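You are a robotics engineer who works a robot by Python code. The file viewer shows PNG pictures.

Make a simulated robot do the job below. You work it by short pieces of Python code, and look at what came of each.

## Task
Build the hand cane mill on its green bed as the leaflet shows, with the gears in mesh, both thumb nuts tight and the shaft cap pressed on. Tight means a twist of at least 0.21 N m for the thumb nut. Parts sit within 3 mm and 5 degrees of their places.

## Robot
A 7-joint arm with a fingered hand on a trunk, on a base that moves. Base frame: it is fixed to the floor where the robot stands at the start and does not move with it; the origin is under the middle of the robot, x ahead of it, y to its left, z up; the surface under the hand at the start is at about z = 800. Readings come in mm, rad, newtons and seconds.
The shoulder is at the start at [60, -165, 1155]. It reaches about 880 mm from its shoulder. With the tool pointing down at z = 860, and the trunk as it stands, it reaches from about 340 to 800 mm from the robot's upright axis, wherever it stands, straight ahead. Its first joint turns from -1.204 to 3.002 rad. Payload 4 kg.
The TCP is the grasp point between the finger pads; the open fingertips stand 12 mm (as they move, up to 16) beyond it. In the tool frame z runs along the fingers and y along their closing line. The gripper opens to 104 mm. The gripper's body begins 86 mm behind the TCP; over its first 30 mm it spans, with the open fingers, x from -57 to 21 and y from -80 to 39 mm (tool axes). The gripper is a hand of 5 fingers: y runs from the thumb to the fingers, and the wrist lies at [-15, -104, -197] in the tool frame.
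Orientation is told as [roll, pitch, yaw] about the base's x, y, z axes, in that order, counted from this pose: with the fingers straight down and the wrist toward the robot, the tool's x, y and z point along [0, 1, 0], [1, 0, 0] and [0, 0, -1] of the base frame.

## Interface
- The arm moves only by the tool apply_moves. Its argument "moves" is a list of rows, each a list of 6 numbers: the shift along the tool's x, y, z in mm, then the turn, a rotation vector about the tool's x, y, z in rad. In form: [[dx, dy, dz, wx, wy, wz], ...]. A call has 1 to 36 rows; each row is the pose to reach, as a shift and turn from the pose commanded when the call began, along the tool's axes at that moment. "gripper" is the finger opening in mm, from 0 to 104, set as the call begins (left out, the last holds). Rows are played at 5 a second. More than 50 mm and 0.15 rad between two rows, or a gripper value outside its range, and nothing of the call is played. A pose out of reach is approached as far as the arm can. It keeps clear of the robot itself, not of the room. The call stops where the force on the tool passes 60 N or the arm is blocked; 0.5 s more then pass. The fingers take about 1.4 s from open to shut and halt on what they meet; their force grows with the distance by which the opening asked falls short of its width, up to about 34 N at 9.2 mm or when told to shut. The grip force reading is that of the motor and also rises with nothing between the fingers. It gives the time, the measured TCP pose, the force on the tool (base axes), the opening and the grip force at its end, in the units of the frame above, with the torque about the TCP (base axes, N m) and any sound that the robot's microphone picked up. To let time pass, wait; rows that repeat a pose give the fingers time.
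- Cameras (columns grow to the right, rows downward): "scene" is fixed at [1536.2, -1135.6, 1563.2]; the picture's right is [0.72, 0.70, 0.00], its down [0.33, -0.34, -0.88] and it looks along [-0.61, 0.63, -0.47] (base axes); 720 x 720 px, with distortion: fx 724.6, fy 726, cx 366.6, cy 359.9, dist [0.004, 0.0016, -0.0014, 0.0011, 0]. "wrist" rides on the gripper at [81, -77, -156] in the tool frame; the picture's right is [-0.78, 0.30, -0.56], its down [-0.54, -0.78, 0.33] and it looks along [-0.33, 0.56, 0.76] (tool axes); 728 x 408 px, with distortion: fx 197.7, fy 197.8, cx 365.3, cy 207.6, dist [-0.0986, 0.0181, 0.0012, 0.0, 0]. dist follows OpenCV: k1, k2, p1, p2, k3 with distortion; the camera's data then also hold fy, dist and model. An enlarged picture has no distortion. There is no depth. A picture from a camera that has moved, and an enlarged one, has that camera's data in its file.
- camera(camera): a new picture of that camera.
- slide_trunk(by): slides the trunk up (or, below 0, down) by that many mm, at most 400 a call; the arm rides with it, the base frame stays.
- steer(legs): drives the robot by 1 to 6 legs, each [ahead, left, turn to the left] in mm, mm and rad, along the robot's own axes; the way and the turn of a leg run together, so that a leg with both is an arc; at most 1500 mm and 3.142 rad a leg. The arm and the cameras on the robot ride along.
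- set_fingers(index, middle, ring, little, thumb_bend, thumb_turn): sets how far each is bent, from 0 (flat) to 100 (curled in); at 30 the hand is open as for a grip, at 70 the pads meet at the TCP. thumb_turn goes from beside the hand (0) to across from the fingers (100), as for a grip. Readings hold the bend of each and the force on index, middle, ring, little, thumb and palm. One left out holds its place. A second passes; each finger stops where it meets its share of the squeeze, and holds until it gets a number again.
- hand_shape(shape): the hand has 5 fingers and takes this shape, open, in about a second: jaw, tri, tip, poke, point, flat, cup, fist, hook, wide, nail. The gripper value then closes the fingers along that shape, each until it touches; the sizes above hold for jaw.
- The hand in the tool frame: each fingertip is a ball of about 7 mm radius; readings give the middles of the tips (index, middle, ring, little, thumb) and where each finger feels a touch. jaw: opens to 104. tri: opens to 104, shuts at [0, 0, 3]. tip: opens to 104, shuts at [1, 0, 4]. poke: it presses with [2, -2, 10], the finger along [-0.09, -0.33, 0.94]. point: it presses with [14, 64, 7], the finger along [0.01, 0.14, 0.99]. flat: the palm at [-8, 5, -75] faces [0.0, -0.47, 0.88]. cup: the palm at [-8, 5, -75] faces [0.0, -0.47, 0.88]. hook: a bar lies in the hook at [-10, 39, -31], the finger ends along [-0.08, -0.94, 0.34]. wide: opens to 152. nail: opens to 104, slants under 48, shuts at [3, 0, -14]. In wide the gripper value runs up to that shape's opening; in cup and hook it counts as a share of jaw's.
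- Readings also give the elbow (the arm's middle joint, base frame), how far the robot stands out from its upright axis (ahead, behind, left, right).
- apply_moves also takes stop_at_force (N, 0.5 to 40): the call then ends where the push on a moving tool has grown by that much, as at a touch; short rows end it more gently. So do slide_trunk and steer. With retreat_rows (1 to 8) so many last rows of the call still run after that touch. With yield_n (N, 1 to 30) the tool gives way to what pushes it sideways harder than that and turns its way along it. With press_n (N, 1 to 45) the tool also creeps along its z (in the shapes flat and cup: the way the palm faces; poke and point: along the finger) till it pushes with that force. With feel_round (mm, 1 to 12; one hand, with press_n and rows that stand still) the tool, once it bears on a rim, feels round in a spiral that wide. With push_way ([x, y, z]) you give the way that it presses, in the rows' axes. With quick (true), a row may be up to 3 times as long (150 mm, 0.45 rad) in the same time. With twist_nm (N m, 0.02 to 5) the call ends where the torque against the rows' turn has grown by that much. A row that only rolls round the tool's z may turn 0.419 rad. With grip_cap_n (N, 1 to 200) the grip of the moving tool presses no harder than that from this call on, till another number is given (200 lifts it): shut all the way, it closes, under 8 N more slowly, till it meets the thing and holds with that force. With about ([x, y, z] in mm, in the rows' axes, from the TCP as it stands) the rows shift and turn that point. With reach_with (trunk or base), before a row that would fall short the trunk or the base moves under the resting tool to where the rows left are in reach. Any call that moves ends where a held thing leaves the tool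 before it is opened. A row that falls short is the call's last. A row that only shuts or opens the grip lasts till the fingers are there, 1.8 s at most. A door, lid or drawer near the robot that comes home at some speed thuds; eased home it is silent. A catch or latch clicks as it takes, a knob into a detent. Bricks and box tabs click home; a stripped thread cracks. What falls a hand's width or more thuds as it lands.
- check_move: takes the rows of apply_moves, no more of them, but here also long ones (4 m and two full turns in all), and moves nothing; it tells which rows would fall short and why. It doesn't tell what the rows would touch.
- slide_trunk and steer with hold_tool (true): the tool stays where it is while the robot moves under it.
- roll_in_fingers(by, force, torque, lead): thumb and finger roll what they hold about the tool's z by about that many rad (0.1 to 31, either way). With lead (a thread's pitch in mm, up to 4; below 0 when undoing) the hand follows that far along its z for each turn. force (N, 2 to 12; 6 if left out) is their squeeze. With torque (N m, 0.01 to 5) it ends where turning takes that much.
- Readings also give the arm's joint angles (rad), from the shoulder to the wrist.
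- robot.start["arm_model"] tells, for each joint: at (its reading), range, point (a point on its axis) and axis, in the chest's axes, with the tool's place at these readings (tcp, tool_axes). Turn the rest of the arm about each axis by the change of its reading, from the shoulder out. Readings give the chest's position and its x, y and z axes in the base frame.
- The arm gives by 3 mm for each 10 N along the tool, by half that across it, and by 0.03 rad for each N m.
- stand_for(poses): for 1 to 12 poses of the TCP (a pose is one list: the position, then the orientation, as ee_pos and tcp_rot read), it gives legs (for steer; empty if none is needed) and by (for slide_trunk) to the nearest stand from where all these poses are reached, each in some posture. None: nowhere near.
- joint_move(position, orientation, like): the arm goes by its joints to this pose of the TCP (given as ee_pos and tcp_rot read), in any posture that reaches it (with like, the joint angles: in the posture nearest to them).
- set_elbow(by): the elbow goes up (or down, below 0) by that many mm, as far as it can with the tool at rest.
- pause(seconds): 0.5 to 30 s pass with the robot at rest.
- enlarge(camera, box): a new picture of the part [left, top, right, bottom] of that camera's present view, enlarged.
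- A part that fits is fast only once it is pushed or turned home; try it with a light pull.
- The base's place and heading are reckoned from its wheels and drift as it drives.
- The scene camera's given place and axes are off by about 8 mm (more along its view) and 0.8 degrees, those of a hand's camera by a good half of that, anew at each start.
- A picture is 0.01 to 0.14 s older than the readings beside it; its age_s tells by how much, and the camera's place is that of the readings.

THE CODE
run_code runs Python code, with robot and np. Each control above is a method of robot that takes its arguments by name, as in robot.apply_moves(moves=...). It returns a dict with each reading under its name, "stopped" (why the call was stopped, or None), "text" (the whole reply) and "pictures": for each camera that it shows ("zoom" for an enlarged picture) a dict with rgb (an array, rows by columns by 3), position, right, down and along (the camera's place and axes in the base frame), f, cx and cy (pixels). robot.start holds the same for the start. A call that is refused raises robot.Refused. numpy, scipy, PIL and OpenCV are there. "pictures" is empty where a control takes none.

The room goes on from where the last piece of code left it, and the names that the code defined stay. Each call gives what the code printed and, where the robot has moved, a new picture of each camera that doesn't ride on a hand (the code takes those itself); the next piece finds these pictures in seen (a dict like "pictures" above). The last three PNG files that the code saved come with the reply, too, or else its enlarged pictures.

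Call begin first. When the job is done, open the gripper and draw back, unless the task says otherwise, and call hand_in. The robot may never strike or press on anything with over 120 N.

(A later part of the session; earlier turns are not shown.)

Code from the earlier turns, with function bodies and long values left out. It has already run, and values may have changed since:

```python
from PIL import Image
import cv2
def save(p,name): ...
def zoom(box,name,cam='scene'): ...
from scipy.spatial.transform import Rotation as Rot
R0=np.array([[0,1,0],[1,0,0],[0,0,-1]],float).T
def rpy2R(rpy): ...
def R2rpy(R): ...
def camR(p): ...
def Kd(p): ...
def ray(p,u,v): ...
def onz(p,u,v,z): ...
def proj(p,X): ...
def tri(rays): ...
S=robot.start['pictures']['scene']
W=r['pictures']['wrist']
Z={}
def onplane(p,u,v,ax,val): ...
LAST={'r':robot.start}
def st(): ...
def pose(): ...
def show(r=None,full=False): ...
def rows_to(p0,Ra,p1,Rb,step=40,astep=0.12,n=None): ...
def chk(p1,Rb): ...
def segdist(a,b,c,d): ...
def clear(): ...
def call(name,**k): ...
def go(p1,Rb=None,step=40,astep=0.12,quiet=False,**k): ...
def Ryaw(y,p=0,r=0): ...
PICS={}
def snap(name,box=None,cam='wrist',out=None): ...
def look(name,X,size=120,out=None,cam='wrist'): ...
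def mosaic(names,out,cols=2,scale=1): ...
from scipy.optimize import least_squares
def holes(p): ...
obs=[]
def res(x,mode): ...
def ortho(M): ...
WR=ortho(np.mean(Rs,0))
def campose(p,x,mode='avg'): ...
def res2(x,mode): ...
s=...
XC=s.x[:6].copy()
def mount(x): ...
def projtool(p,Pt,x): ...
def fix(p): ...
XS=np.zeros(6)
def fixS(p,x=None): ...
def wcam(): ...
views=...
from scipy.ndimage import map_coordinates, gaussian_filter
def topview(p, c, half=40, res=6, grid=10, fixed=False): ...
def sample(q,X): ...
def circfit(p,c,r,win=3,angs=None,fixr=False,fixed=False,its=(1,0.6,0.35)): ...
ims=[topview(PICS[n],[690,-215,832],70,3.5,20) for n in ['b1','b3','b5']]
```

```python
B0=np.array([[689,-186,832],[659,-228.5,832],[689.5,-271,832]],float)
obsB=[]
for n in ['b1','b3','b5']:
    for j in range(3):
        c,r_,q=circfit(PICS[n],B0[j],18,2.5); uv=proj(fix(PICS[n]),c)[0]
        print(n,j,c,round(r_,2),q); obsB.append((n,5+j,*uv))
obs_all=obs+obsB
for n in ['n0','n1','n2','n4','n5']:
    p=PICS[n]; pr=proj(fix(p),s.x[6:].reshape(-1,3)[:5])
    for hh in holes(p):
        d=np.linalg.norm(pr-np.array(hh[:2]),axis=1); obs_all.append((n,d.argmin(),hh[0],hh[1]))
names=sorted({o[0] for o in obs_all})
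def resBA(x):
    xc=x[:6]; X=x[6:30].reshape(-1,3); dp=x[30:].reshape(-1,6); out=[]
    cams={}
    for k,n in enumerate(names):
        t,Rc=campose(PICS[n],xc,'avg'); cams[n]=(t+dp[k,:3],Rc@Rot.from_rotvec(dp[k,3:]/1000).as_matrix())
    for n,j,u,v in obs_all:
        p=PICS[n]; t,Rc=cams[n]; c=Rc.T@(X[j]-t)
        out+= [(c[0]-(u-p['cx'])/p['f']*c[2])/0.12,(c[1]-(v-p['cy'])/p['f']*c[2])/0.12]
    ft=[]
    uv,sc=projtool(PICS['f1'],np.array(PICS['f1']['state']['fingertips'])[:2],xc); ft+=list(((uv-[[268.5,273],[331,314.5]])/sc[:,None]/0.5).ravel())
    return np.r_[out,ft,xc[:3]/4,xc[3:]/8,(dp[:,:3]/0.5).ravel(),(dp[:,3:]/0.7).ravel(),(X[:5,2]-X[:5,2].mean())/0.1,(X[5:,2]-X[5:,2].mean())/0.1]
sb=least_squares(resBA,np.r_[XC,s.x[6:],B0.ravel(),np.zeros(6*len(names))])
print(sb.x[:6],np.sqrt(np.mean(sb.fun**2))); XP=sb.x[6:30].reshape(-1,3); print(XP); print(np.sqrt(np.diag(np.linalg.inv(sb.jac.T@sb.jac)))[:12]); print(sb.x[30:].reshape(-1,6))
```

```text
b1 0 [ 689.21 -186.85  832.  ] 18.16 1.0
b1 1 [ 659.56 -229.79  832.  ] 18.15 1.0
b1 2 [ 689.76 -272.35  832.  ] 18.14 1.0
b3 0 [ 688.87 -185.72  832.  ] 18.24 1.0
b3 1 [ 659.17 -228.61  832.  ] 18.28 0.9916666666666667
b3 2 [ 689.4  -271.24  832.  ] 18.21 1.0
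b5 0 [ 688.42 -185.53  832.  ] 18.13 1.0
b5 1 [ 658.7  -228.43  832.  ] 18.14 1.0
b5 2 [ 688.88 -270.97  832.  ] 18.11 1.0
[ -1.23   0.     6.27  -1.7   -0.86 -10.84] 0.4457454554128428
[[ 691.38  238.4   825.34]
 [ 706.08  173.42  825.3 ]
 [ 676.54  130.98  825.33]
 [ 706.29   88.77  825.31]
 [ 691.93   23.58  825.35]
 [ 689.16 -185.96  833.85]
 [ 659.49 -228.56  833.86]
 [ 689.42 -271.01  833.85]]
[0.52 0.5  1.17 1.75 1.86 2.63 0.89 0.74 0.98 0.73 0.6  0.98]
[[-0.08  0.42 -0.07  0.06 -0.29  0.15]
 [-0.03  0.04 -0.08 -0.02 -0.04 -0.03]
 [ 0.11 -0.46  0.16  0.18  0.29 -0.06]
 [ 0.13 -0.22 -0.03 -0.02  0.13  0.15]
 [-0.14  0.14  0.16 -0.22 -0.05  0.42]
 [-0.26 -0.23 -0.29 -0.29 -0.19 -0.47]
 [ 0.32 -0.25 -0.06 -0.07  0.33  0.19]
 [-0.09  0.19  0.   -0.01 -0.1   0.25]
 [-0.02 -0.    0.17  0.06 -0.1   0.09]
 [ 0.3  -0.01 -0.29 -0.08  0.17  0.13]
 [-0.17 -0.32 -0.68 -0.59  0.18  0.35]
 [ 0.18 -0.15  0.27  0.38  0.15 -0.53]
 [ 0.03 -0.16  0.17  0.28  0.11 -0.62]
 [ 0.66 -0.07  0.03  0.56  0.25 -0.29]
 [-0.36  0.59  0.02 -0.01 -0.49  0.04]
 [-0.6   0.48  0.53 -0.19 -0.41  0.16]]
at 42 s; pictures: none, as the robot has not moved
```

```python
XC=sb.x[:6].copy()
for k in Z: Z[k]=dict(Z[k]); Z[k]['cam']='scene'
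S0=dict(S); S0['cam']='scene'
sobs=[(Z['bed'],XP[5],(438,305)),(Z['bed'],XP[6],(325,315)),(Z['bed'],XP[7],(306,372)),(Z['bridge'],XP[0],(547,162)),(Z['bridge'],XP[1],(478,230)),(Z['bridge'],XP[2],(338,241)),(Z['bridge'],XP[3],(335,306)),(Z['bridge'],XP[4],(183,354))]
pp,RR=PICS['f2s']['tcp']; tips=np.array(PICS['f2s']['state']['fingertips'])
ext=[(PICS['f2s'],pp+RR@tips[0],(455,480)),(PICS['f2s'],pp+RR@tips[4],(402,460))]
def resS(x,w=1):
    o=[]
    for p,X,uv in sobs: o+=list((proj(fixS(p,x),X)[0]-uv)/p['f']*1500/0.3)
    for p,X,uv in ext: o+=list((proj(fixS(p,x),X)[0]-uv)/p['f']*1500/1.2)
    return np.r_[o,x[:3]/10,x[3:]/14]
ss=least_squares(resS,np.zeros(6)); XS=ss.x.copy(); print(XS,ss.fun)
new=[]
for (p,X,uv),rad in zip(sobs,[18,18,18,5,8.3,8.3,8.3,5]):
    c,r_,q=circfit(p,X,rad,2.0); print(c-X,round(r_,2),q); new.append((p,X,tuple(proj(fix(p),c)[0])))
sobs=new; ss=least_squares(resS,np.zeros(6)); XS=ss.x.copy(); print(XS,ss.fun)
S=fixS(S0)
b=fix(Z['bed'])
print('studs',onplane(b,171,206,0,674.9),onplane(b,518,42,0,674.4),'post tops',onplane(b,171,260,0,674.9),onplane(b,516,98,0,674.4))
go([660,-150,1100],R0,quiet=True)
views=[([600,-20,1080],(0,0,0)),([560,60,1090],(0.2,0,0.0)),([640,30,1080],(0,0.2,0.5)),([520,100,1100],(0.0,0.0,0.3))]
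for i,(p,a) in enumerate(views):
    t=chk(p,rpy2R(a))
    if not t.startswith('every'): print(i,'skip',t[:200]); continue
    go(p,rpy2R(a),quiet=True); call('pause',seconds=0.5)
    q=look(f'r{i+1}',[570,135,910],290)
mosaic([n for n in PICS if n[0]=='r' and n!='r0'],'a.png')
```

```text
[  2.7    7.77  -1.44   5.47 -15.88 -14.04] [ 1.07  0.27  0.24 -0.77 -0.5   1.59  1.24  1.77 -0.47  0.38 -0.2  -0.42 -1.02 -0.71 -0.37 -2.    0.71 -0.44 -0.66 -0.03  0.27  0.78 -0.14  0.39
 -1.13 -1.  ]
[-1.06  0.9   0.  ] 18.14 0.975
[-0.97  0.64  0.  ] 18.14 1.0
[-0.32  0.46  0.  ] 18.13 1.0
[-0.87  0.8   0.  ] 4.69 1.0
[0.02 0.27 0.  ] 8.41 1.0
[ 0.07 -0.09  0.  ] 8.42 1.0
[ 0.79 -0.55  0.  ] 8.4 1.0
[ 1.04 -1.01  0.  ] 4.72 1.0
[  0.93   7.01  -0.5    4.64 -14.7  -16.3 ] [ 0.49  1.38  0.66  0.63 -0.55 -0.24  0.92  1.78 -0.41  0.48  0.08 -0.21 -0.88 -1.29 -0.56 -2.35  1.19 -0.54 -0.2  -0.18  0.09  0.7  -0.05  0.33
 -1.05 -1.16]
studs [ 674.9  -336.05  933.57] [ 674.4  -122.24  938.28] post tops [ 674.9  -336.31  908.47] [ 674.4  -121.83  910.17]
at 52 s; pictures: scene, a.png
```

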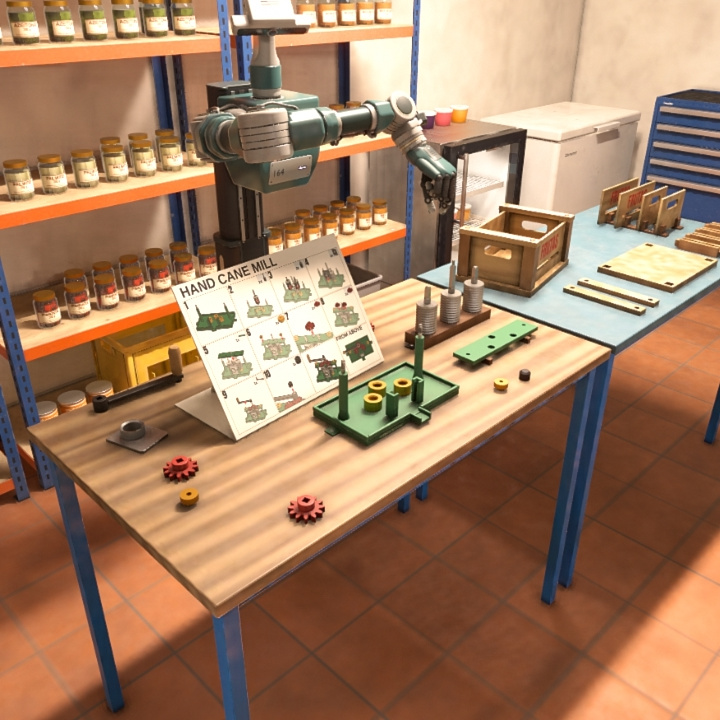

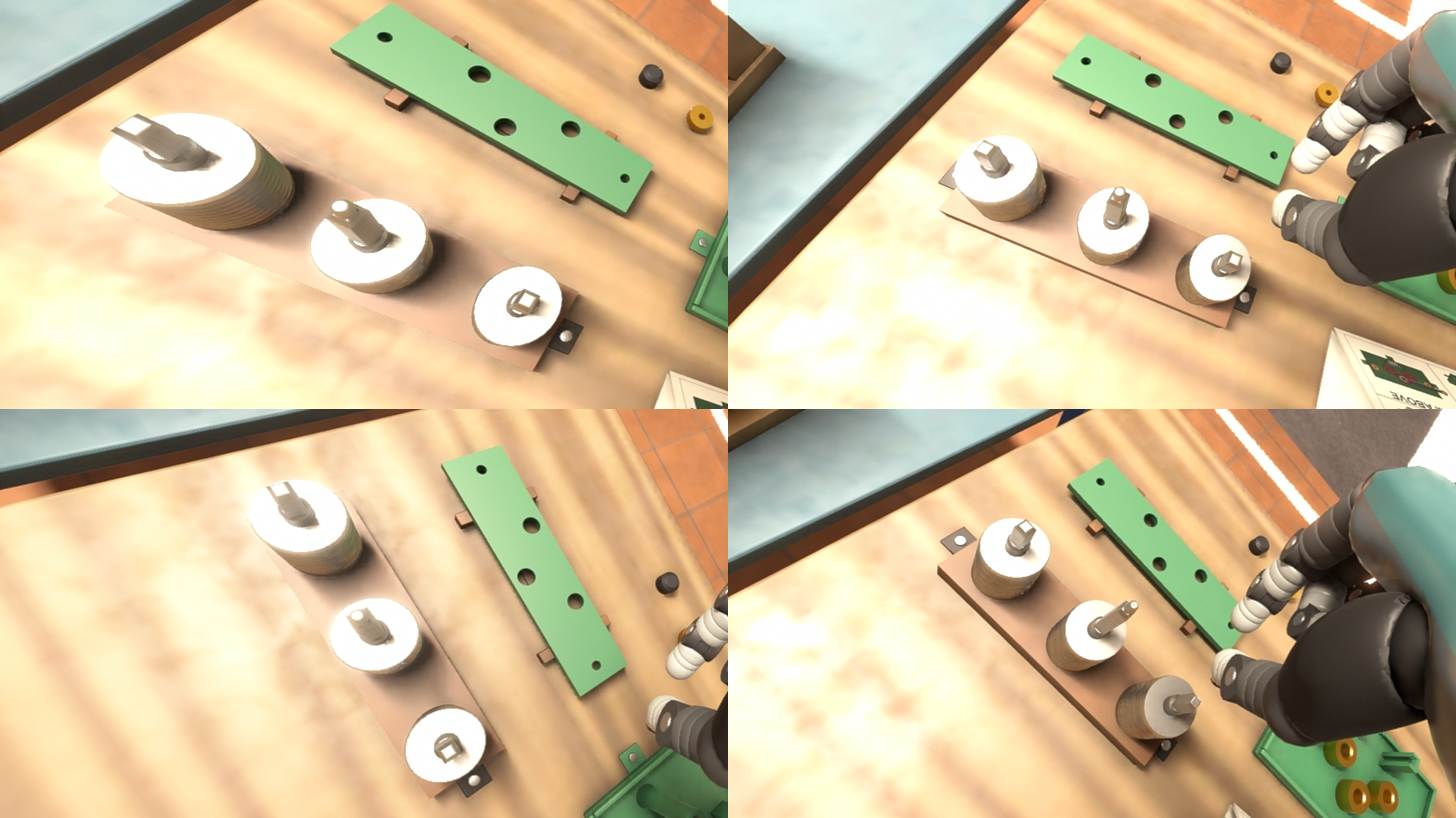

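```python
rk=fix(Z['rack'])
P=[fix(PICS[f'r{i}']) for i in (1,2,3,4)]
for nm,uvs,suv in [('far',[(133,125),(258,148),(283,80),(298,118)],(526,142)),('long',[(340,207),(391,193),(357,206),(405,196)],(382,99)),('near',[(526,301),(507,258),(448,342),(468,293)],(215,268))]:
    print(nm,tri([ray(p,*uv) for p,uv in zip(P,uvs)]+[ray(rk,*suv)]))
for nm,uvs,suv in [('far',[(178,158),(268,169),(300,104),(287,141)],(517,252)),('long',[(368,240),(385,220),(374,226),(367,220)],(369,314)),('near',[(517,307),(492,266),(446,334),(442,298)],(210,382))]:
    print(nm,tri([ray(p,*uv) for p,uv in zip(P,uvs)]+[ray(rk,*suv)]))
```

```text
far (array([551.83, 217.3 , 939.74]), [0.42019431005262947, 0.5280427430226511, 1.8335695685685767, 1.6868003190306233, 0.6906992678389606])
long (array([551.43, 130.45, 978.16]), [0.6522527383549492, 0.26295105809865704, 1.3449824848846144, 1.1766334602753676, 0.7151431811261346])
near (array([552.13,  42.94, 939.15]), [0.9429346846794582, 1.4971956320919557, 1.350501602405525, 1.2753879696609156, 0.6439437364055414])
far (array([550.98, 218.21, 896.11]), [0.7947952059972219, 0.570222007893745, 2.5747625116787076, 2.708092648761809, 0.30051341158736705])
long (array([551.18, 130.9 , 896.29]), [0.40801905090570484, 0.8062458015430477, 0.7500625199472051, 0.7983780390114786, 0.20967620818933538])
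near (array([551.49,  43.14, 895.82]), [1.4063267737663567, 1.467355939156856, 1.8572044344861145, 1.9450494450086617, 0.22828815695306437])
at 52 s; pictures: none, as the robot has not moved
```

```python
RL={'far':[551.3,217.8,896],'long':[551.3,130.7,896],'near':[551.6,43.1,896]}
for k,c in RL.items():
    for p in [PICS['r1'],PICS['r2'],PICS['r3'],PICS['r4'],Z['rack']]:
        cc,r_,q=circfit(p,c,24.5,3); print(k,cc,round(r_,2),round(q,2))
ims=[]
for k,z in [('far',939.5),('long',963),('near',939.5)]:
    for n in ['r1','r2','r3','r4']:
        ims.append(topview(PICS[n],RL[k][:2]+[z],16,11,0))
mosaic(ims,'a.png',cols=4)
def sideview(p,c,hw,z0,z1,res=6,grid=10,nrm=None):
    # vertical plane through c facing the camera
    q=fix(p); d=np.array(c[:2])-q['position'][:2] if nrm is None else np.array(nrm,float); d/=np.linalg.norm(d); e=np.array([d[1],-d[0],0])
    a=np.arange(-hw*res,hw*res+1)/res; zz=z1-np.arange((z1-z0)*res+1)/res
    X=np.array([c[0],c[1],0])+a[None,:,None]*e+zz[:,None,None]*np.array([0,0,1.])
    cc=(X-q['position'])@ortho(camR(q))
    im=cv2.remap(p['rgb'],(q['cx']+q['f']*cc[...,0]/cc[...,2]).astype(np.float32),(q['cy']+q['f']*cc[...,1]/cc[...,2]).astype(np.float32),cv2.INTER_CUBIC)
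    if grid:
        ov=im.copy()
        for g in np.arange(np.ceil(z0/grid)*grid,z1+1,grid):
            v=int(round((z1-g)*res)); cv2.line(ov,(0,v),(im.shape[1],v),(0,0,255),1); cv2.putText(im,str(int(g)),(0,v-2),0,0.35,(0,0,255),1)
        for g in np.arange(-(hw//grid)*grid,hw+1,grid):
            u=int(round((g+hw)*res)); cv2.line(ov,(u,0),(u,im.shape[0]),(0,0,255) if g else (255,0,0),1)
        im=cv2.addWeighted(im,0.7,ov,0.3,0)
    return im
mosaic([sideview(Z['rack'],RL[k],35,800,990,5) for k in ['near','long','far']],'b.png',cols=3)
```

```text
far [551.67 217.99 896.  ] 24.09 0.93
far [552.71 218.74 896.  ] 24.27 0.88
far [552.31 218.62 896.  ] 24.05 0.84
far [551.08 217.95 896.  ] 24.08 0.89
far [548.05 221.51 896.  ] 24.17 0.93
long [551.9  130.26 896.  ] 24.09 0.93
long [552.89 130.78 896.  ] 24.25 0.9
long [552.7  130.88 896.  ] 23.98 0.97
long [551.25 130.16 896.  ] 23.99 0.9
long [549.36 132.71 896.  ] 24.11 0.85
near [552.05  42.44 896.  ] 24.14 0.99
near [553.01  42.95 896.  ] 24.14 0.97
near [553.1  43.1 896. ] 24.06 1.0
near [551.51  42.32 896.  ] 23.93 0.78
near [550.54  44.03 896.  ] 24.07 0.87
at 52 s; pictures: a.png, b.png
```

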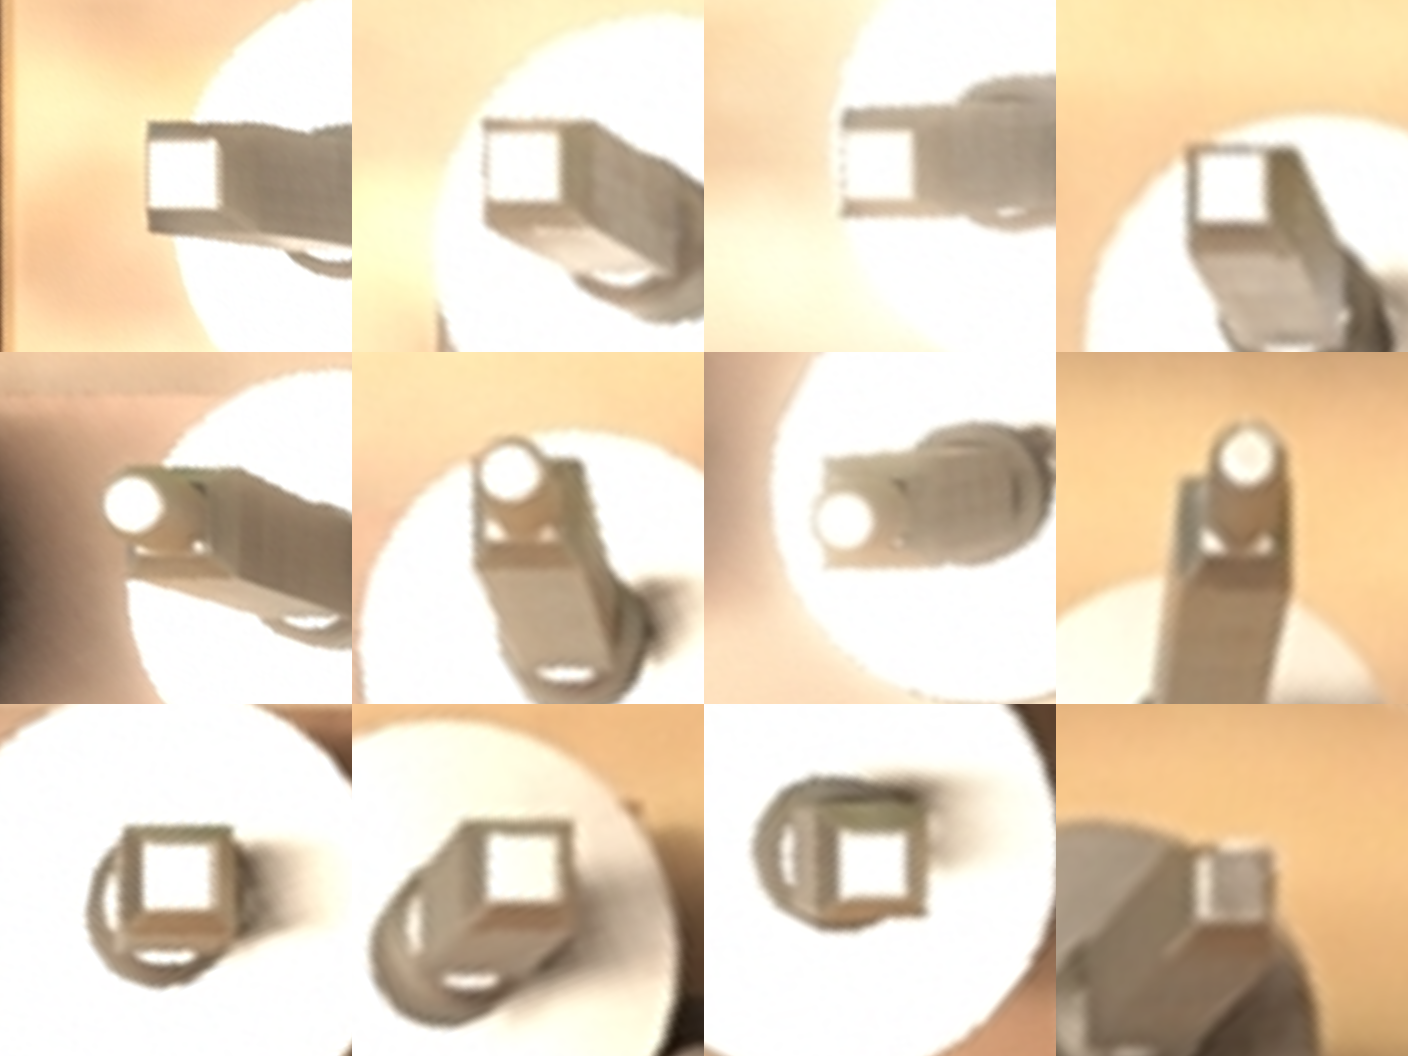

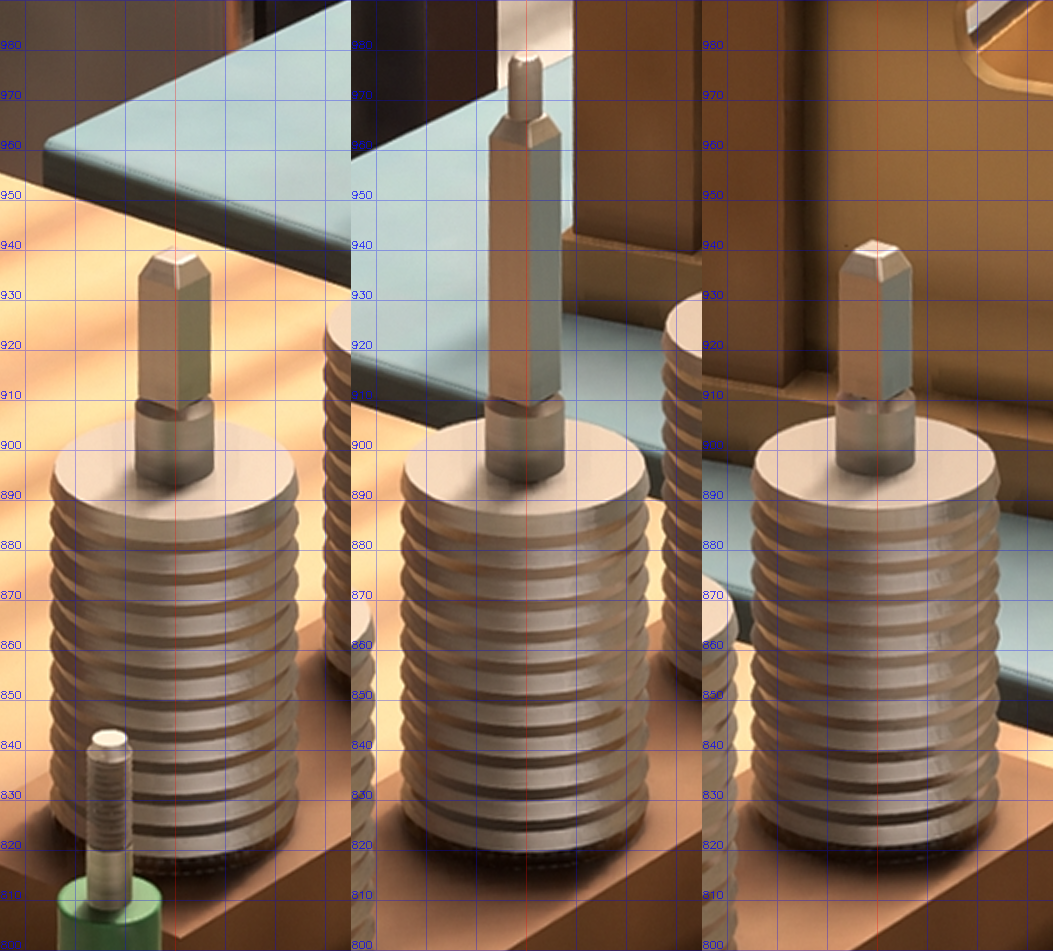

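```python
PICS['Zbed']=Z['bed'];PICS['Zbridge']=Z['bridge'];PICS['Zrack']=Z['rack']
OBS=list(obs_all)
for (p,X,uv),j in zip(sobs,[5,6,7,0,1,2,3,4]): OBS.append(('Zbed' if j>=5 else 'Zbridge',j,*uv))
for j,k in enumerate(['far','long','near']):
    for n in ['r1','r2','r3','r4','Zrack']:
        c0=np.array(RL[k],float)
        if n=='Zrack': c0[2]+={'far':2,'long':1,'near':0.3}[k]
        cc,r_,q=circfit(PICS[n],c0,24,2); OBS.append((n,8+j,*proj(fix(PICS[n]),cc)[0]))
for n in ['r1','r2','r3','r4']:
    p=PICS[n]; pr=proj(fix(p),XP[:5])
    try:
        for hh in holes(p):
            d=np.linalg.norm(pr-np.array(hh[:2]),axis=1)
            if d.min()<5: OBS.append((n,d.argmin(),hh[0],hh[1]))
    except Exception as e: print(n,e)
names=sorted({o[0] for o in OBS if o[0][0]!='Z'})
X0=np.r_[XP,[RL['far'],RL['long'],RL['near']]]; NP=len(X0)
groups=[range(0,5),range(5,8),range(8,11)]
def resBA(x):
    xc=x[:6]; xs=x[6:12]; X=x[12:12+3*NP].reshape(-1,3); dp=x[12+3*NP:].reshape(-1,6); out=[]
    cams={}
    for k,n in enumerate(names):
        t,Rc=campose(PICS[n],xc,'avg'); cams[n]=(t+dp[k,:3],Rc@Rot.from_rotvec(dp[k,3:]/1000).as_matrix())
    q=fixS(Z['bed'],xs); cs=(q['position'],camR(q))
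    for n,j,u,v in OBS:
        p=PICS[n]; t,Rc=cams.get(n,cs); c=Rc.T@(X[j]-t)
        out+= [(c[0]-(u-p['cx'])/p['f']*c[2])/0.12,(c[1]-(v-p['cy'])/p['f']*c[2])/0.12]
    uv,sc=projtool(PICS['f1'],np.array(PICS['f1']['state']['fingertips'])[:2],xc); out+=list(((uv-[[268.5,273],[331,314.5]])/sc[:,None]/0.5).ravel())
    for p,Xe,uv in ext: out+=list((proj(fixS(p,xs),Xe)[0]-uv)/p['f']*1500/1.2)
    for g in groups: out+=list((X[g,2]-X[g,2].mean())/0.1)
    return np.r_[out,xc[:3]/4,xc[3:]/8,xs[:3]/10,xs[3:]/14,(dp[:,:3]/0.5).ravel(),(dp[:,3:]/0.7).ravel()]
sb=least_squares(resBA,np.r_[XC,XS,X0.ravel(),np.zeros(6*len(names))],loss='soft_l1')
print(sb.x[:6],sb.x[6:12],np.sqrt(np.mean(sb.fun**2))); XP=sb.x[12:12+3*NP].reshape(-1,3); print(XP); print(np.sqrt(np.diag(np.linalg.inv(sb.jac.T@sb.jac)))[:18])
print([(o[0],int(o[1]),np.round(sb.fun[2*i:2*i+2]*0.12,2).tolist()) for i,o in enumerate(OBS) if o[0][0]=='Z'])
XC=sb.x[:6].copy(); XS=sb.x[6:12].copy(); S=fixS(S0)
mosaic([sideview(Z['bed'],c,20,800,950,6) for c in [[674.9,-336],[674.4,-121]]],'b.png',cols=2)
```

```text
[ -1.    -0.02   5.42  -0.95  -1.88 -12.91] [ -4.03   0.95   6.06   1.65 -11.36 -13.36] 0.500400154292552
[[ 690.76  238.94  825.11]
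 [ 705.67  173.86  825.05]
 [ 676.18  131.23  825.08]
 [ 706.11   89.    825.04]
 [ 691.84   23.65  825.14]
 [ 688.32 -185.93  835.92]
 [ 658.85 -228.46  835.94]
 [ 688.78 -270.69  835.91]
 [ 551.36  218.3   897.14]
 [ 551.82  130.58  897.11]
 [ 552.25   42.83  897.11]]
[0.46 0.44 0.89 1.29 1.5  1.63 3.49 2.48 3.71 1.61 2.38 1.76 0.65 0.59 0.67 0.57 0.52 0.67]
[('Zbed', 5, [-0.02, 0.0]), ('Zbed', 6, [0.02, 0.02]), ('Zbed', 7, [0.01, -0.01]), ('Zbridge', 0, [0.09, 0.0]), ('Zbridge', 1, [-0.06, -0.01]), ('Zbridge', 2, [-0.06, 0.02]), ('Zbridge', 3, [-0.04, -0.02]), ('Zbridge', 4, [0.06, 0.0]), ('Zrack', 8, [0.03, 0.01]), ('Zrack', 9, [-0.01, -0.01]), ('Zrack', 10, [-0.01, 0.0])]
at 52 s; pictures: b.png
```

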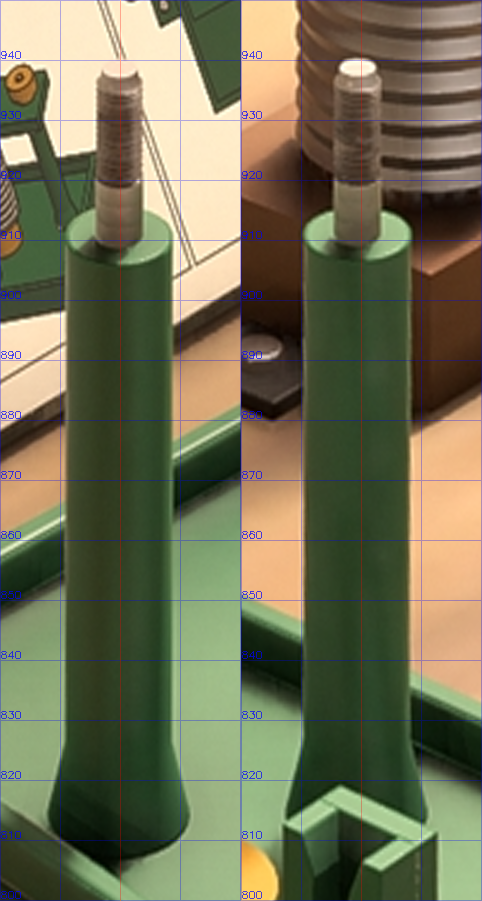

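```python
EST={'p':pose()[0].copy()}
def call(name,**k):
    p0,Ra=pose()
    r=getattr(robot,name)(**k)
    if 'ee_pos' in r:
        LAST['r']=r; m=np.array(r['ee_pos'],float)
        if name=='apply_moves' and not r['stopped'] and not any(x in k for x in ('press_n','yield_n','about','reach_with')):
            d=Ra@np.array(k['moves'][-1][:3]); pr=EST['p']+d
            g=0.35 if np.linalg.norm(d)<30 else 0.6
            if np.linalg.norm(m-pr)>3: g=1
            EST['p']=pr+g*(m-pr)
        elif name in('pause','hand_shape','set_fingers') and np.linalg.norm(m-EST['p'])<2.5: EST['p']=EST['p']+0.25*(m-EST['p'])
        else: EST['p']=m
    return r
def go(p1,Rb=None,step=40,astep=0.12,quiet=False,hold=0,**k):
    _,Ra=pose(); p0=EST['p']; p1=np.array(p1,float)
    if Rb is None: Rb=Ra
    rows=rows_to(p0,Ra,p1,Rb,step,astep)
    if len(rows)>36-hold: rows=rows_to(p0,Ra,p1,Rb,n=36-hold)
    r=call('apply_moves',moves=rows+[rows[-1]]*hold,**k)
    p,R=pose(); e=np.linalg.norm(p-p1); ea=np.linalg.norm(Rot.from_matrix(R.T@Rb).as_rotvec())
    if not quiet or r['stopped'] or e>4: show(); c=clear(); print('  err',round(e,2),round(ea,4),'fore',c['fore'],'elbow',c['elbow'],'q',c['q'],'chest',c['chestz'])
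    return r
def rel(d,step=40,hold=0,quiet=False,**k):
    _,Ra=pose(); d=np.array(d,float); n=int(min(36-hold,max(1,np.ceil(np.linalg.norm(d)/step))))
    rows=[list(Ra.T@d*(i+1)/n)+[0,0,0] for i in range(n)]
    r=call('apply_moves',moves=rows+[rows[-1]]*hold,**k)
    if not quiet or r['stopped']: show()
    return r
def grip(w,n=4,**k):
    r=call('apply_moves',moves=[[0]*6]*n,gripper=w,**k); show(); print('  tips',r['fingertips']); return r
def mark(p,Xs,rad=None,col=(255,0,0),im=None):
    im=p['rgb'].copy() if im is None else im; q=fix(p)
    for X in np.atleast_2d(Xs):
        u,v=proj(q,X)[0]
        if rad is None: cv2.drawMarker(im,(int(round(u)),int(round(v))),col,cv2.MARKER_CROSS,12,1)
        else:
            th=np.linspace(0,2*np.pi,60); P=proj(q,X+rad*np.c_[np.cos(th),np.sin(th),0*th])
            cv2.polylines(im,[(P*16).astype(np.int32)],True,col,1,cv2.LINE_AA,4)
    return im
RL={'far':XP[8].copy(),'long':XP[9].copy(),'near':XP[10].copy()}
BU={'L':XP[5].copy(),'rear':XP[6].copy(),'R':XP[7].copy()}
go([551.8,130.6,1030],R0,gripper=44)
go([551.8,130.6,1000],R0)
go([551.8,130.6,957],R0,step=15,stop_at_force=4)
print(st()['fingertips'])
p=look('g1',pose()[0],180,'a.png'); p=look('g1s',pose()[0],90,'b.png',cam='scene')
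```

```text
t 53.5 pos [ 554.   131.6 1030. ] rpy [-0.004, -0.005, 0.005] F [0.1, -0.8, 1.1] T [0.01, 0.0, 0.02] w 42.6 gf 0.0 ff [0.1, 0.0, 0.0, 0.0, 0.0, 0.0] stopped None
  err 2.42 0.0081 fore 183 elbow [395.0, -197.0, 1256.0] q [1.674, 0.157, -1.669, 1.648, -2.131, 1.447, -1.593] chest 1222.3
t 54.2 pos [ 553.3  128.8 1000.5] rpy [0.005, 0.005, -0.006] F [0.3, 0.3, 0.0] T [-0.01, 0.0, 0.03] w 42.6 gf 0.0 ff [0.0, 0.0, 0.0, 0.0, 0.0, 0.1] stopped None
  err 2.4 0.0093 fore 160 elbow [395.0, -202.0, 1238.0] q [1.627, 0.161, -1.705, 1.651, -2.176, 1.415, -1.557] chest 1222.4
t 56.4 pos [551.2 131.  958.6] rpy [-0.001, -0.002, 0.005] F [0.0, -0.3, 0.5] T [-0.01, 0.02, -0.01] w 42.6 gf 0.0 ff [0.0, 0.0, 0.0, 0.0, 0.0, 0.1] stopped None
  err 1.75 0.0055 fore 129 elbow [399.0, -197.0, 1213.0] q [1.566, 0.143, -1.761, 1.634, -2.251, 1.372, -1.52] chest 1222.4
[[0.3, 28.5, 4.5], [-8.9, -4.1, -46.7], [-25.0, -6.7, -55.3], [-36.8, -7.7, -61.6], [-0.2, -29.9, 3.0]]
at 56 s; pictures: scene, a.png, b.png
```

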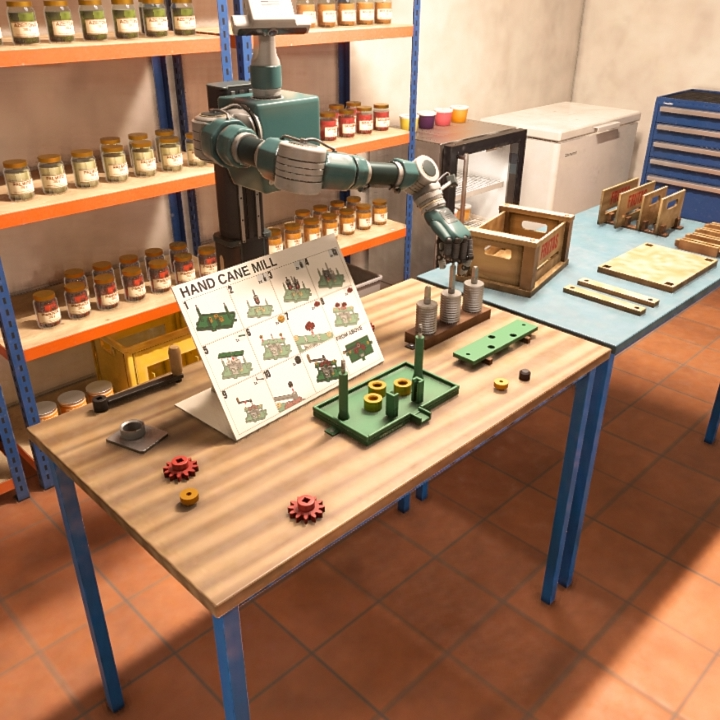

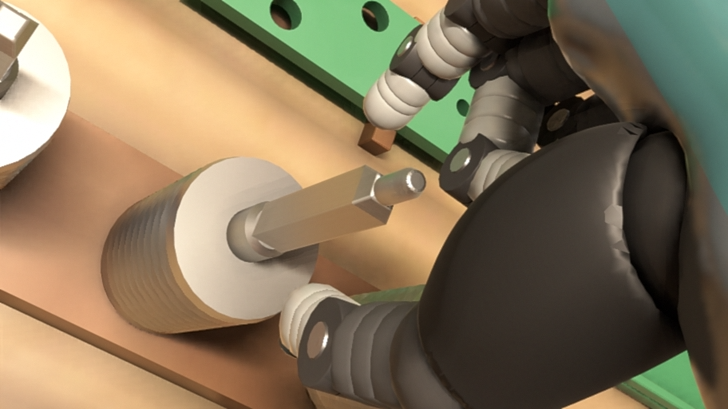

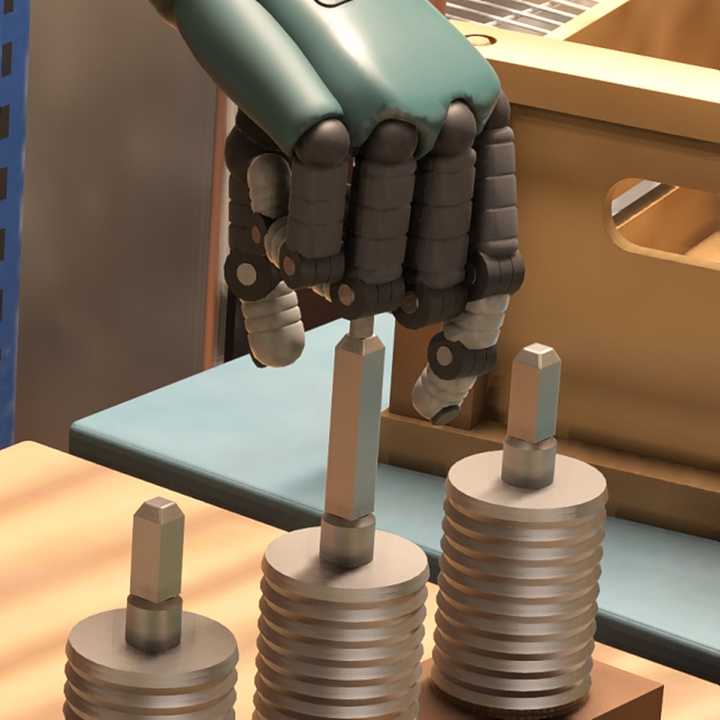

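```python
def toolray(p,u,v):
    t,Rm=mount(XC); r=Rm@np.array([(u-p['cx'])/p['f'],(v-p['cy'])/p['f'],1]); return t,r/np.linalg.norm(r)
def intool(p,X):
    # world point X as seen in picture p -> tool frame (through the camera mount)
    q=fix(p); t,Rm=mount(XC); return t+Rm@(camR(q).T@(np.array(X)-q['position']))
p=PICS['g1']; c,r_,q=circfit(p,RL['long'],24,2.5); print(c,r_,q,intool(p,c))
X=onz(fix(p),415,181,979.3); print(X,intool(p,X))
r=grip(0,n=8,grip_cap_n=200)
r=rel([0,0,5],step=2,hold=3)
p=look('g2',pose()[0],180,'a.png'); p=look('g2s',pose()[0]-[0,0,50],110,'b.png',cam='scene')
```

```text
[550.79 130.62 897.11] 23.80528777731023 0.875 [ 0.02  0.33 61.05]
[550.21 131.54 979.3 ] [  0.84  -0.16 -21.14]
t 59.8 pos [551.1 130.6 958.3] rpy [-0.001, -0.005, 0.003] F [0.8, 0.2, 0.0] T [0.02, -0.11, 0.04] w 1.9 gf 34.0 ff [30.2, 0.0, 0.0, 0.0, 29.8, 0.0] stopped None
  tips [[0.9, 9.2, 5.7], [-8.8, -1.8, -58.3], [-24.8, -4.6, -64.2], [-37.1, -5.3, -70.2], [0.8, -8.8, 1.4]]
t 61.0 pos [553.3 130.8 960.2] rpy [-0.001, -0.003, 0.003] F [-0.2, 0.2, -10.1] T [-0.06, -0.11, -0.01] w 1.8 gf 34.0 ff [28.7, 0.1, 0.1, 0.0, 28.0, 0.0] stopped None
at 61 s; pictures: scene, a.png, b.png
```

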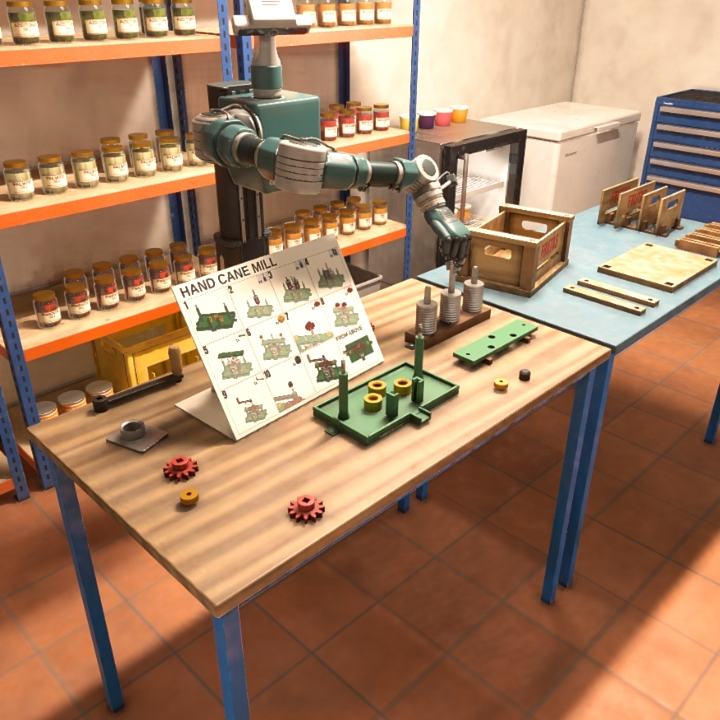

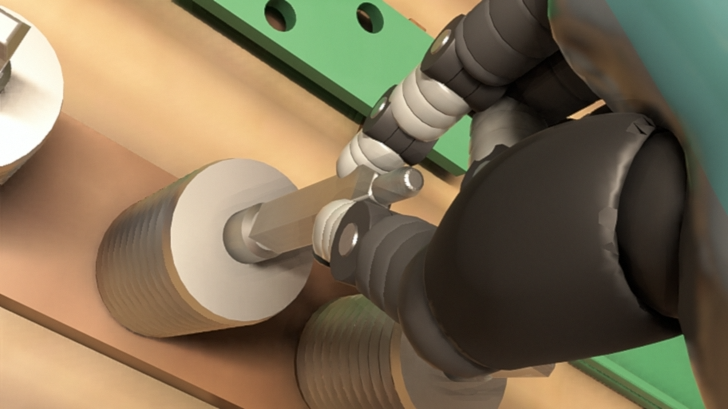

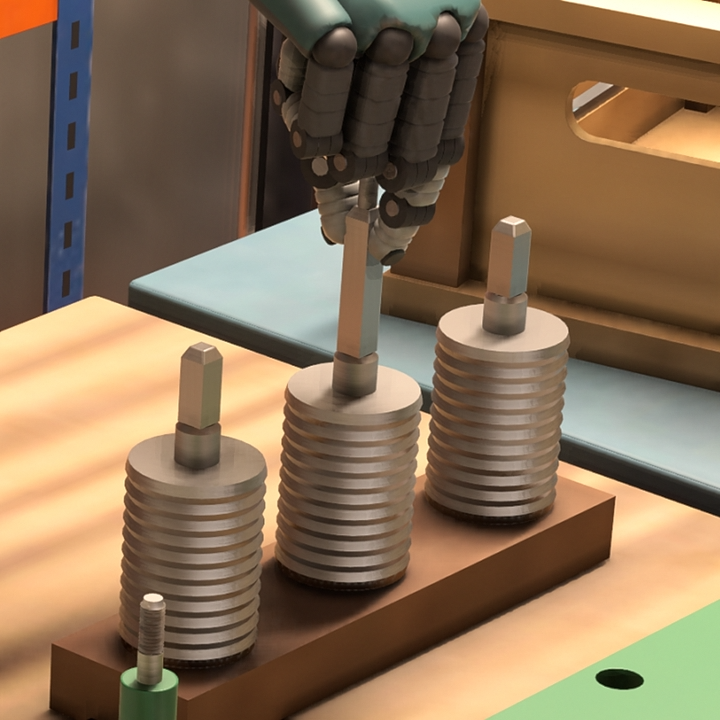

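```python
r=rel([0,0,6],step=2,hold=3); print(r['fingertips'])
p=look('g3',pose()[0],180); c,r_,q=circfit(p,RL['long']+[0,0,8],24,2.5); print(c,r_,q,intool(p,c))
r=call('pause',seconds=4); show()
p=look('g4',pose()[0],180,'a.png'); c,r_,q=circfit(p,RL['long']+[0,0,8],24,2.5); print(c,r_,q,intool(p,c))
p=look('g4s',pose()[0]-[0,0,60],110,'b.png',cam='scene')
```

```text
t 62.3 pos [552.6 131.2 969.8] rpy [-0.001, -0.003, 0.003] F [1.2, -0.3, -10.5] T [-0.03, -0.09, -0.01] w 1.8 gf 34.0 ff [28.7, 0.0, 0.0, 0.1, 28.1, 0.0] stopped None
[[0.9, 9.2, 5.7], [-8.8, -1.8, -58.3], [-25.1, -3.9, -65.6], [-37.0, -4.9, -71.4], [0.5, -9.5, 2.5]]
[552.61 129.88 905.11] 24.074662255279538 0.8833333333333333 [-0.53  0.76 64.72]
t 66.3 pos [552.5 131.3 969.9] rpy [-0.001, -0.003, 0.003] F [0.5, -0.2, -9.6] T [0.01, -0.04, 0.0] w 1.8 gf 34.3 ff [28.8, 0.1, 0.0, 0.1, 28.0, 0.0] stopped None
[552.64 129.87 905.11] 24.097159861673738 0.875 [-0.61  0.83 64.82]
at 66 s; pictures: scene, a.png, b.png
```

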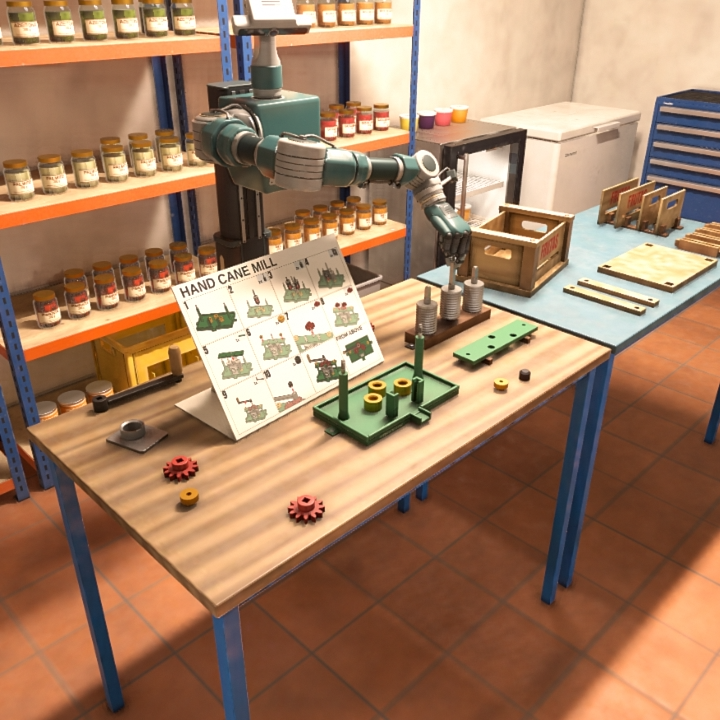

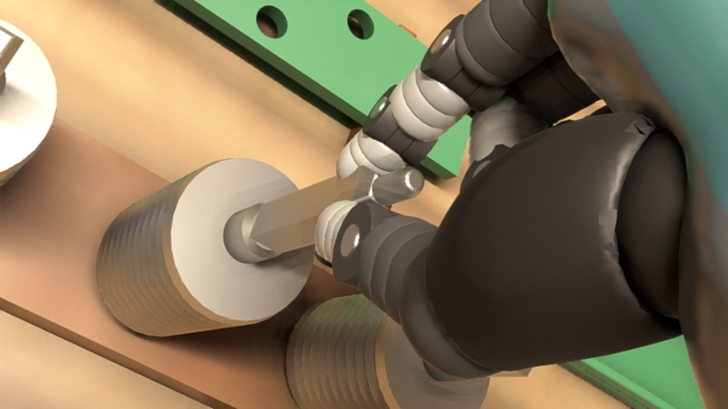

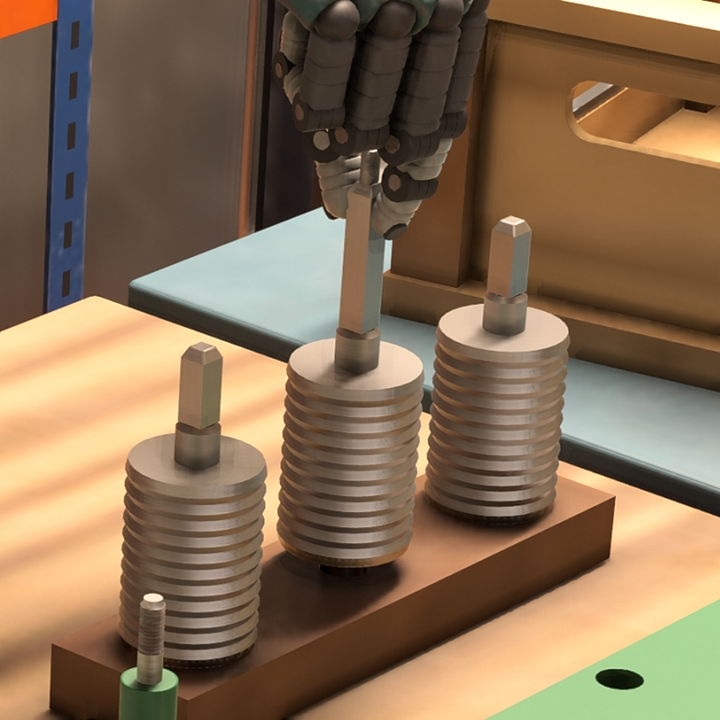

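```python
r=rel([0,0,25],step=4,hold=3); print(r['fingertips'])
p=look('g5',pose()[0]-[0,0,60],180,'a.png')
ps=look('g5s',pose()[0]-[0,0,70],110,cam='scene')
Image.fromarray(sideview(ps,pose()[0],45,820,1030,5)).save('b.png')
```

```text
t 68.4 pos [551.9 130.7 994. ] rpy [-0.007, 0.003, 0.004] F [0.4, -0.1, -10.3] T [0.02, -0.06, 0.0] w 1.9 gf 33.6 ff [29.0, 0.0, 0.0, 0.0, 28.6, 0.1] stopped None
[[0.9, 9.2, 5.7], [-8.8, -1.8, -58.3], [-25.1, -3.9, -65.6], [-37.0, -4.9, -71.4], [-1.1, -9.4, 1.4]]
at 68 s; pictures: scene, a.png, b.png
```

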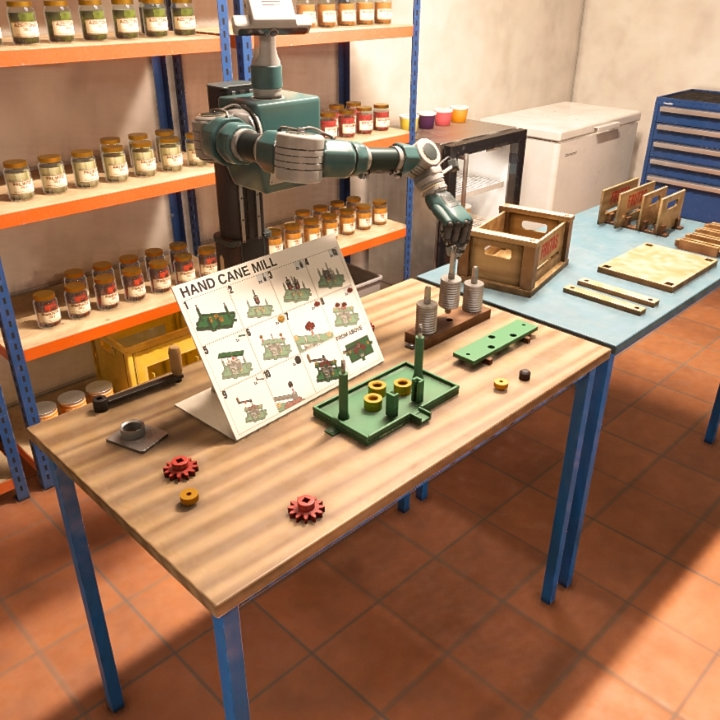

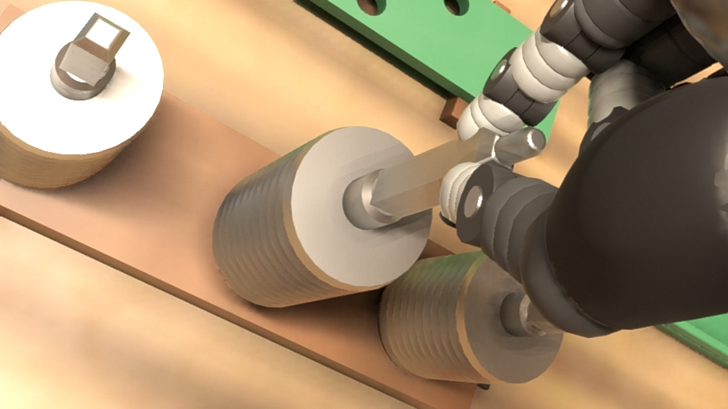

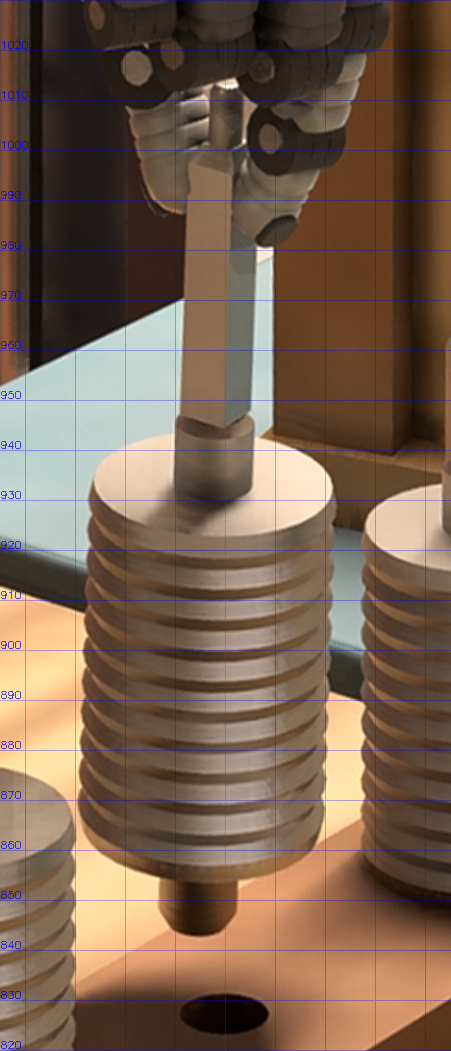

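```python
def smooth(p1,Rb=None,vmax=20,amax=0.06,hold=2,quiet=False,**k):
    _,Ra=pose(); p0=EST['p']; p1=np.array(p1,float)
    if Rb is None: Rb=Ra
    d=Ra.T@(p1-p0); w=Rot.from_matrix(Ra.T@Rb).as_rotvec()
    n=int(min(36-hold,max(2,np.ceil(1.57*np.linalg.norm(d)/vmax),np.ceil(1.57*np.linalg.norm(w)/amax))))
    sN=(1-np.cos(np.pi*np.arange(1,n+1)/n))/2
    rows=[list(np.r_[d*s_,w*s_]) for s_ in sN]
    r=call('apply_moves',moves=rows+[rows[-1]]*hold,**k)
    p,R=pose(); e=np.linalg.norm(p-p1); ea=np.linalg.norm(Rot.from_matrix(R.T@Rb).as_rotvec())
    if not quiet or r['stopped'] or e>4: show(); c=clear(); print('  err',round(e,2),round(ea,4),'fore',c['fore'],'elbow',c['elbow'],'q',c['q'],'chest',c['chestz'])
    return r
smooth([552,130,1115],R0)
smooth([660,-100,1115],R0)
smooth([662,-228.5,1115],R0)
smooth([662,-228.5,1010],R0)
p=look('h1',pose()[0]-[0,0,70],180,'a.png')
ps=look('h1s',pose()[0]-[0,0,85],120,cam='scene')
Image.fromarray(sideview(ps,BU['rear'],45,815,1040,5)).save('b.png')
```

```text
t 70.9 pos [ 550.4  128.7 1115.1] rpy [0.001, -0.004, 0.005] F [-0.9, -0.2, -10.4] T [-0.02, -0.02, 0.0] w 1.8 gf 34.1 ff [28.7, 0.0, 0.0, 0.0, 28.3, 0.1] stopped None
  err 2.06 0.0065 fore 243 elbow [389.0, -203.0, 1302.0] q [1.808, 0.168, -1.571, 1.635, -1.984, 1.527, -1.669] chest 1222.6
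t 76.3 pos [ 657.8 -100.8 1115.8] rpy [0.001, -0.002, -0.004] F [-0.5, -0.7, -10.4] T [0.01, -0.04, 0.02] w 2.1 gf 34.0 ff [28.7, 0.0, 0.0, 0.0, 28.2, 0.0] stopped None
  err 2.47 0.0046 fore 227 elbow [340.0, -352.0, 1276.0] q [1.761, 0.644, -1.573, 1.555, -1.948, 1.295, -2.173] chest 1223.2
t 79.6 pos [ 660.6 -228.9 1121.5] rpy [0.001, 0.001, -0.006] F [-0.1, -0.5, 0.1] T [0.01, 0.01, -0.04] w 0.7 gf 0.1 ff [0.1, 0.0, 0.0, 0.0, 0.0, 0.0] stopped stopped in row 13: the held thing left the tool; the commanded pose is now the measured one
  err 6.66 0.0062 fore 227 elbow [288.0, -414.0, 1264.0] q [1.744, 0.876, -1.538, 1.513, -1.869, 1.229, -2.454] chest 1223.8
t 82.0 pos [ 662.9 -227.8 1009.1] rpy [0.001, 0.001, -0.006] F [-0.2, -0.1, 0.2] T [0.02, -0.03, 0.06] w 0.7 gf 33.8 ff [0.0, 0.0, 0.0, 0.1, 0.0, 0.1] stopped None
  err 1.45 0.0062 fore 149 elbow [288.0, -419.0, 1217.0] q [1.557, 0.892, -1.595, 1.545, -2.021, 1.042, -2.354] chest 1223.7
at 82 s; pictures: scene, a.png, b.png
```

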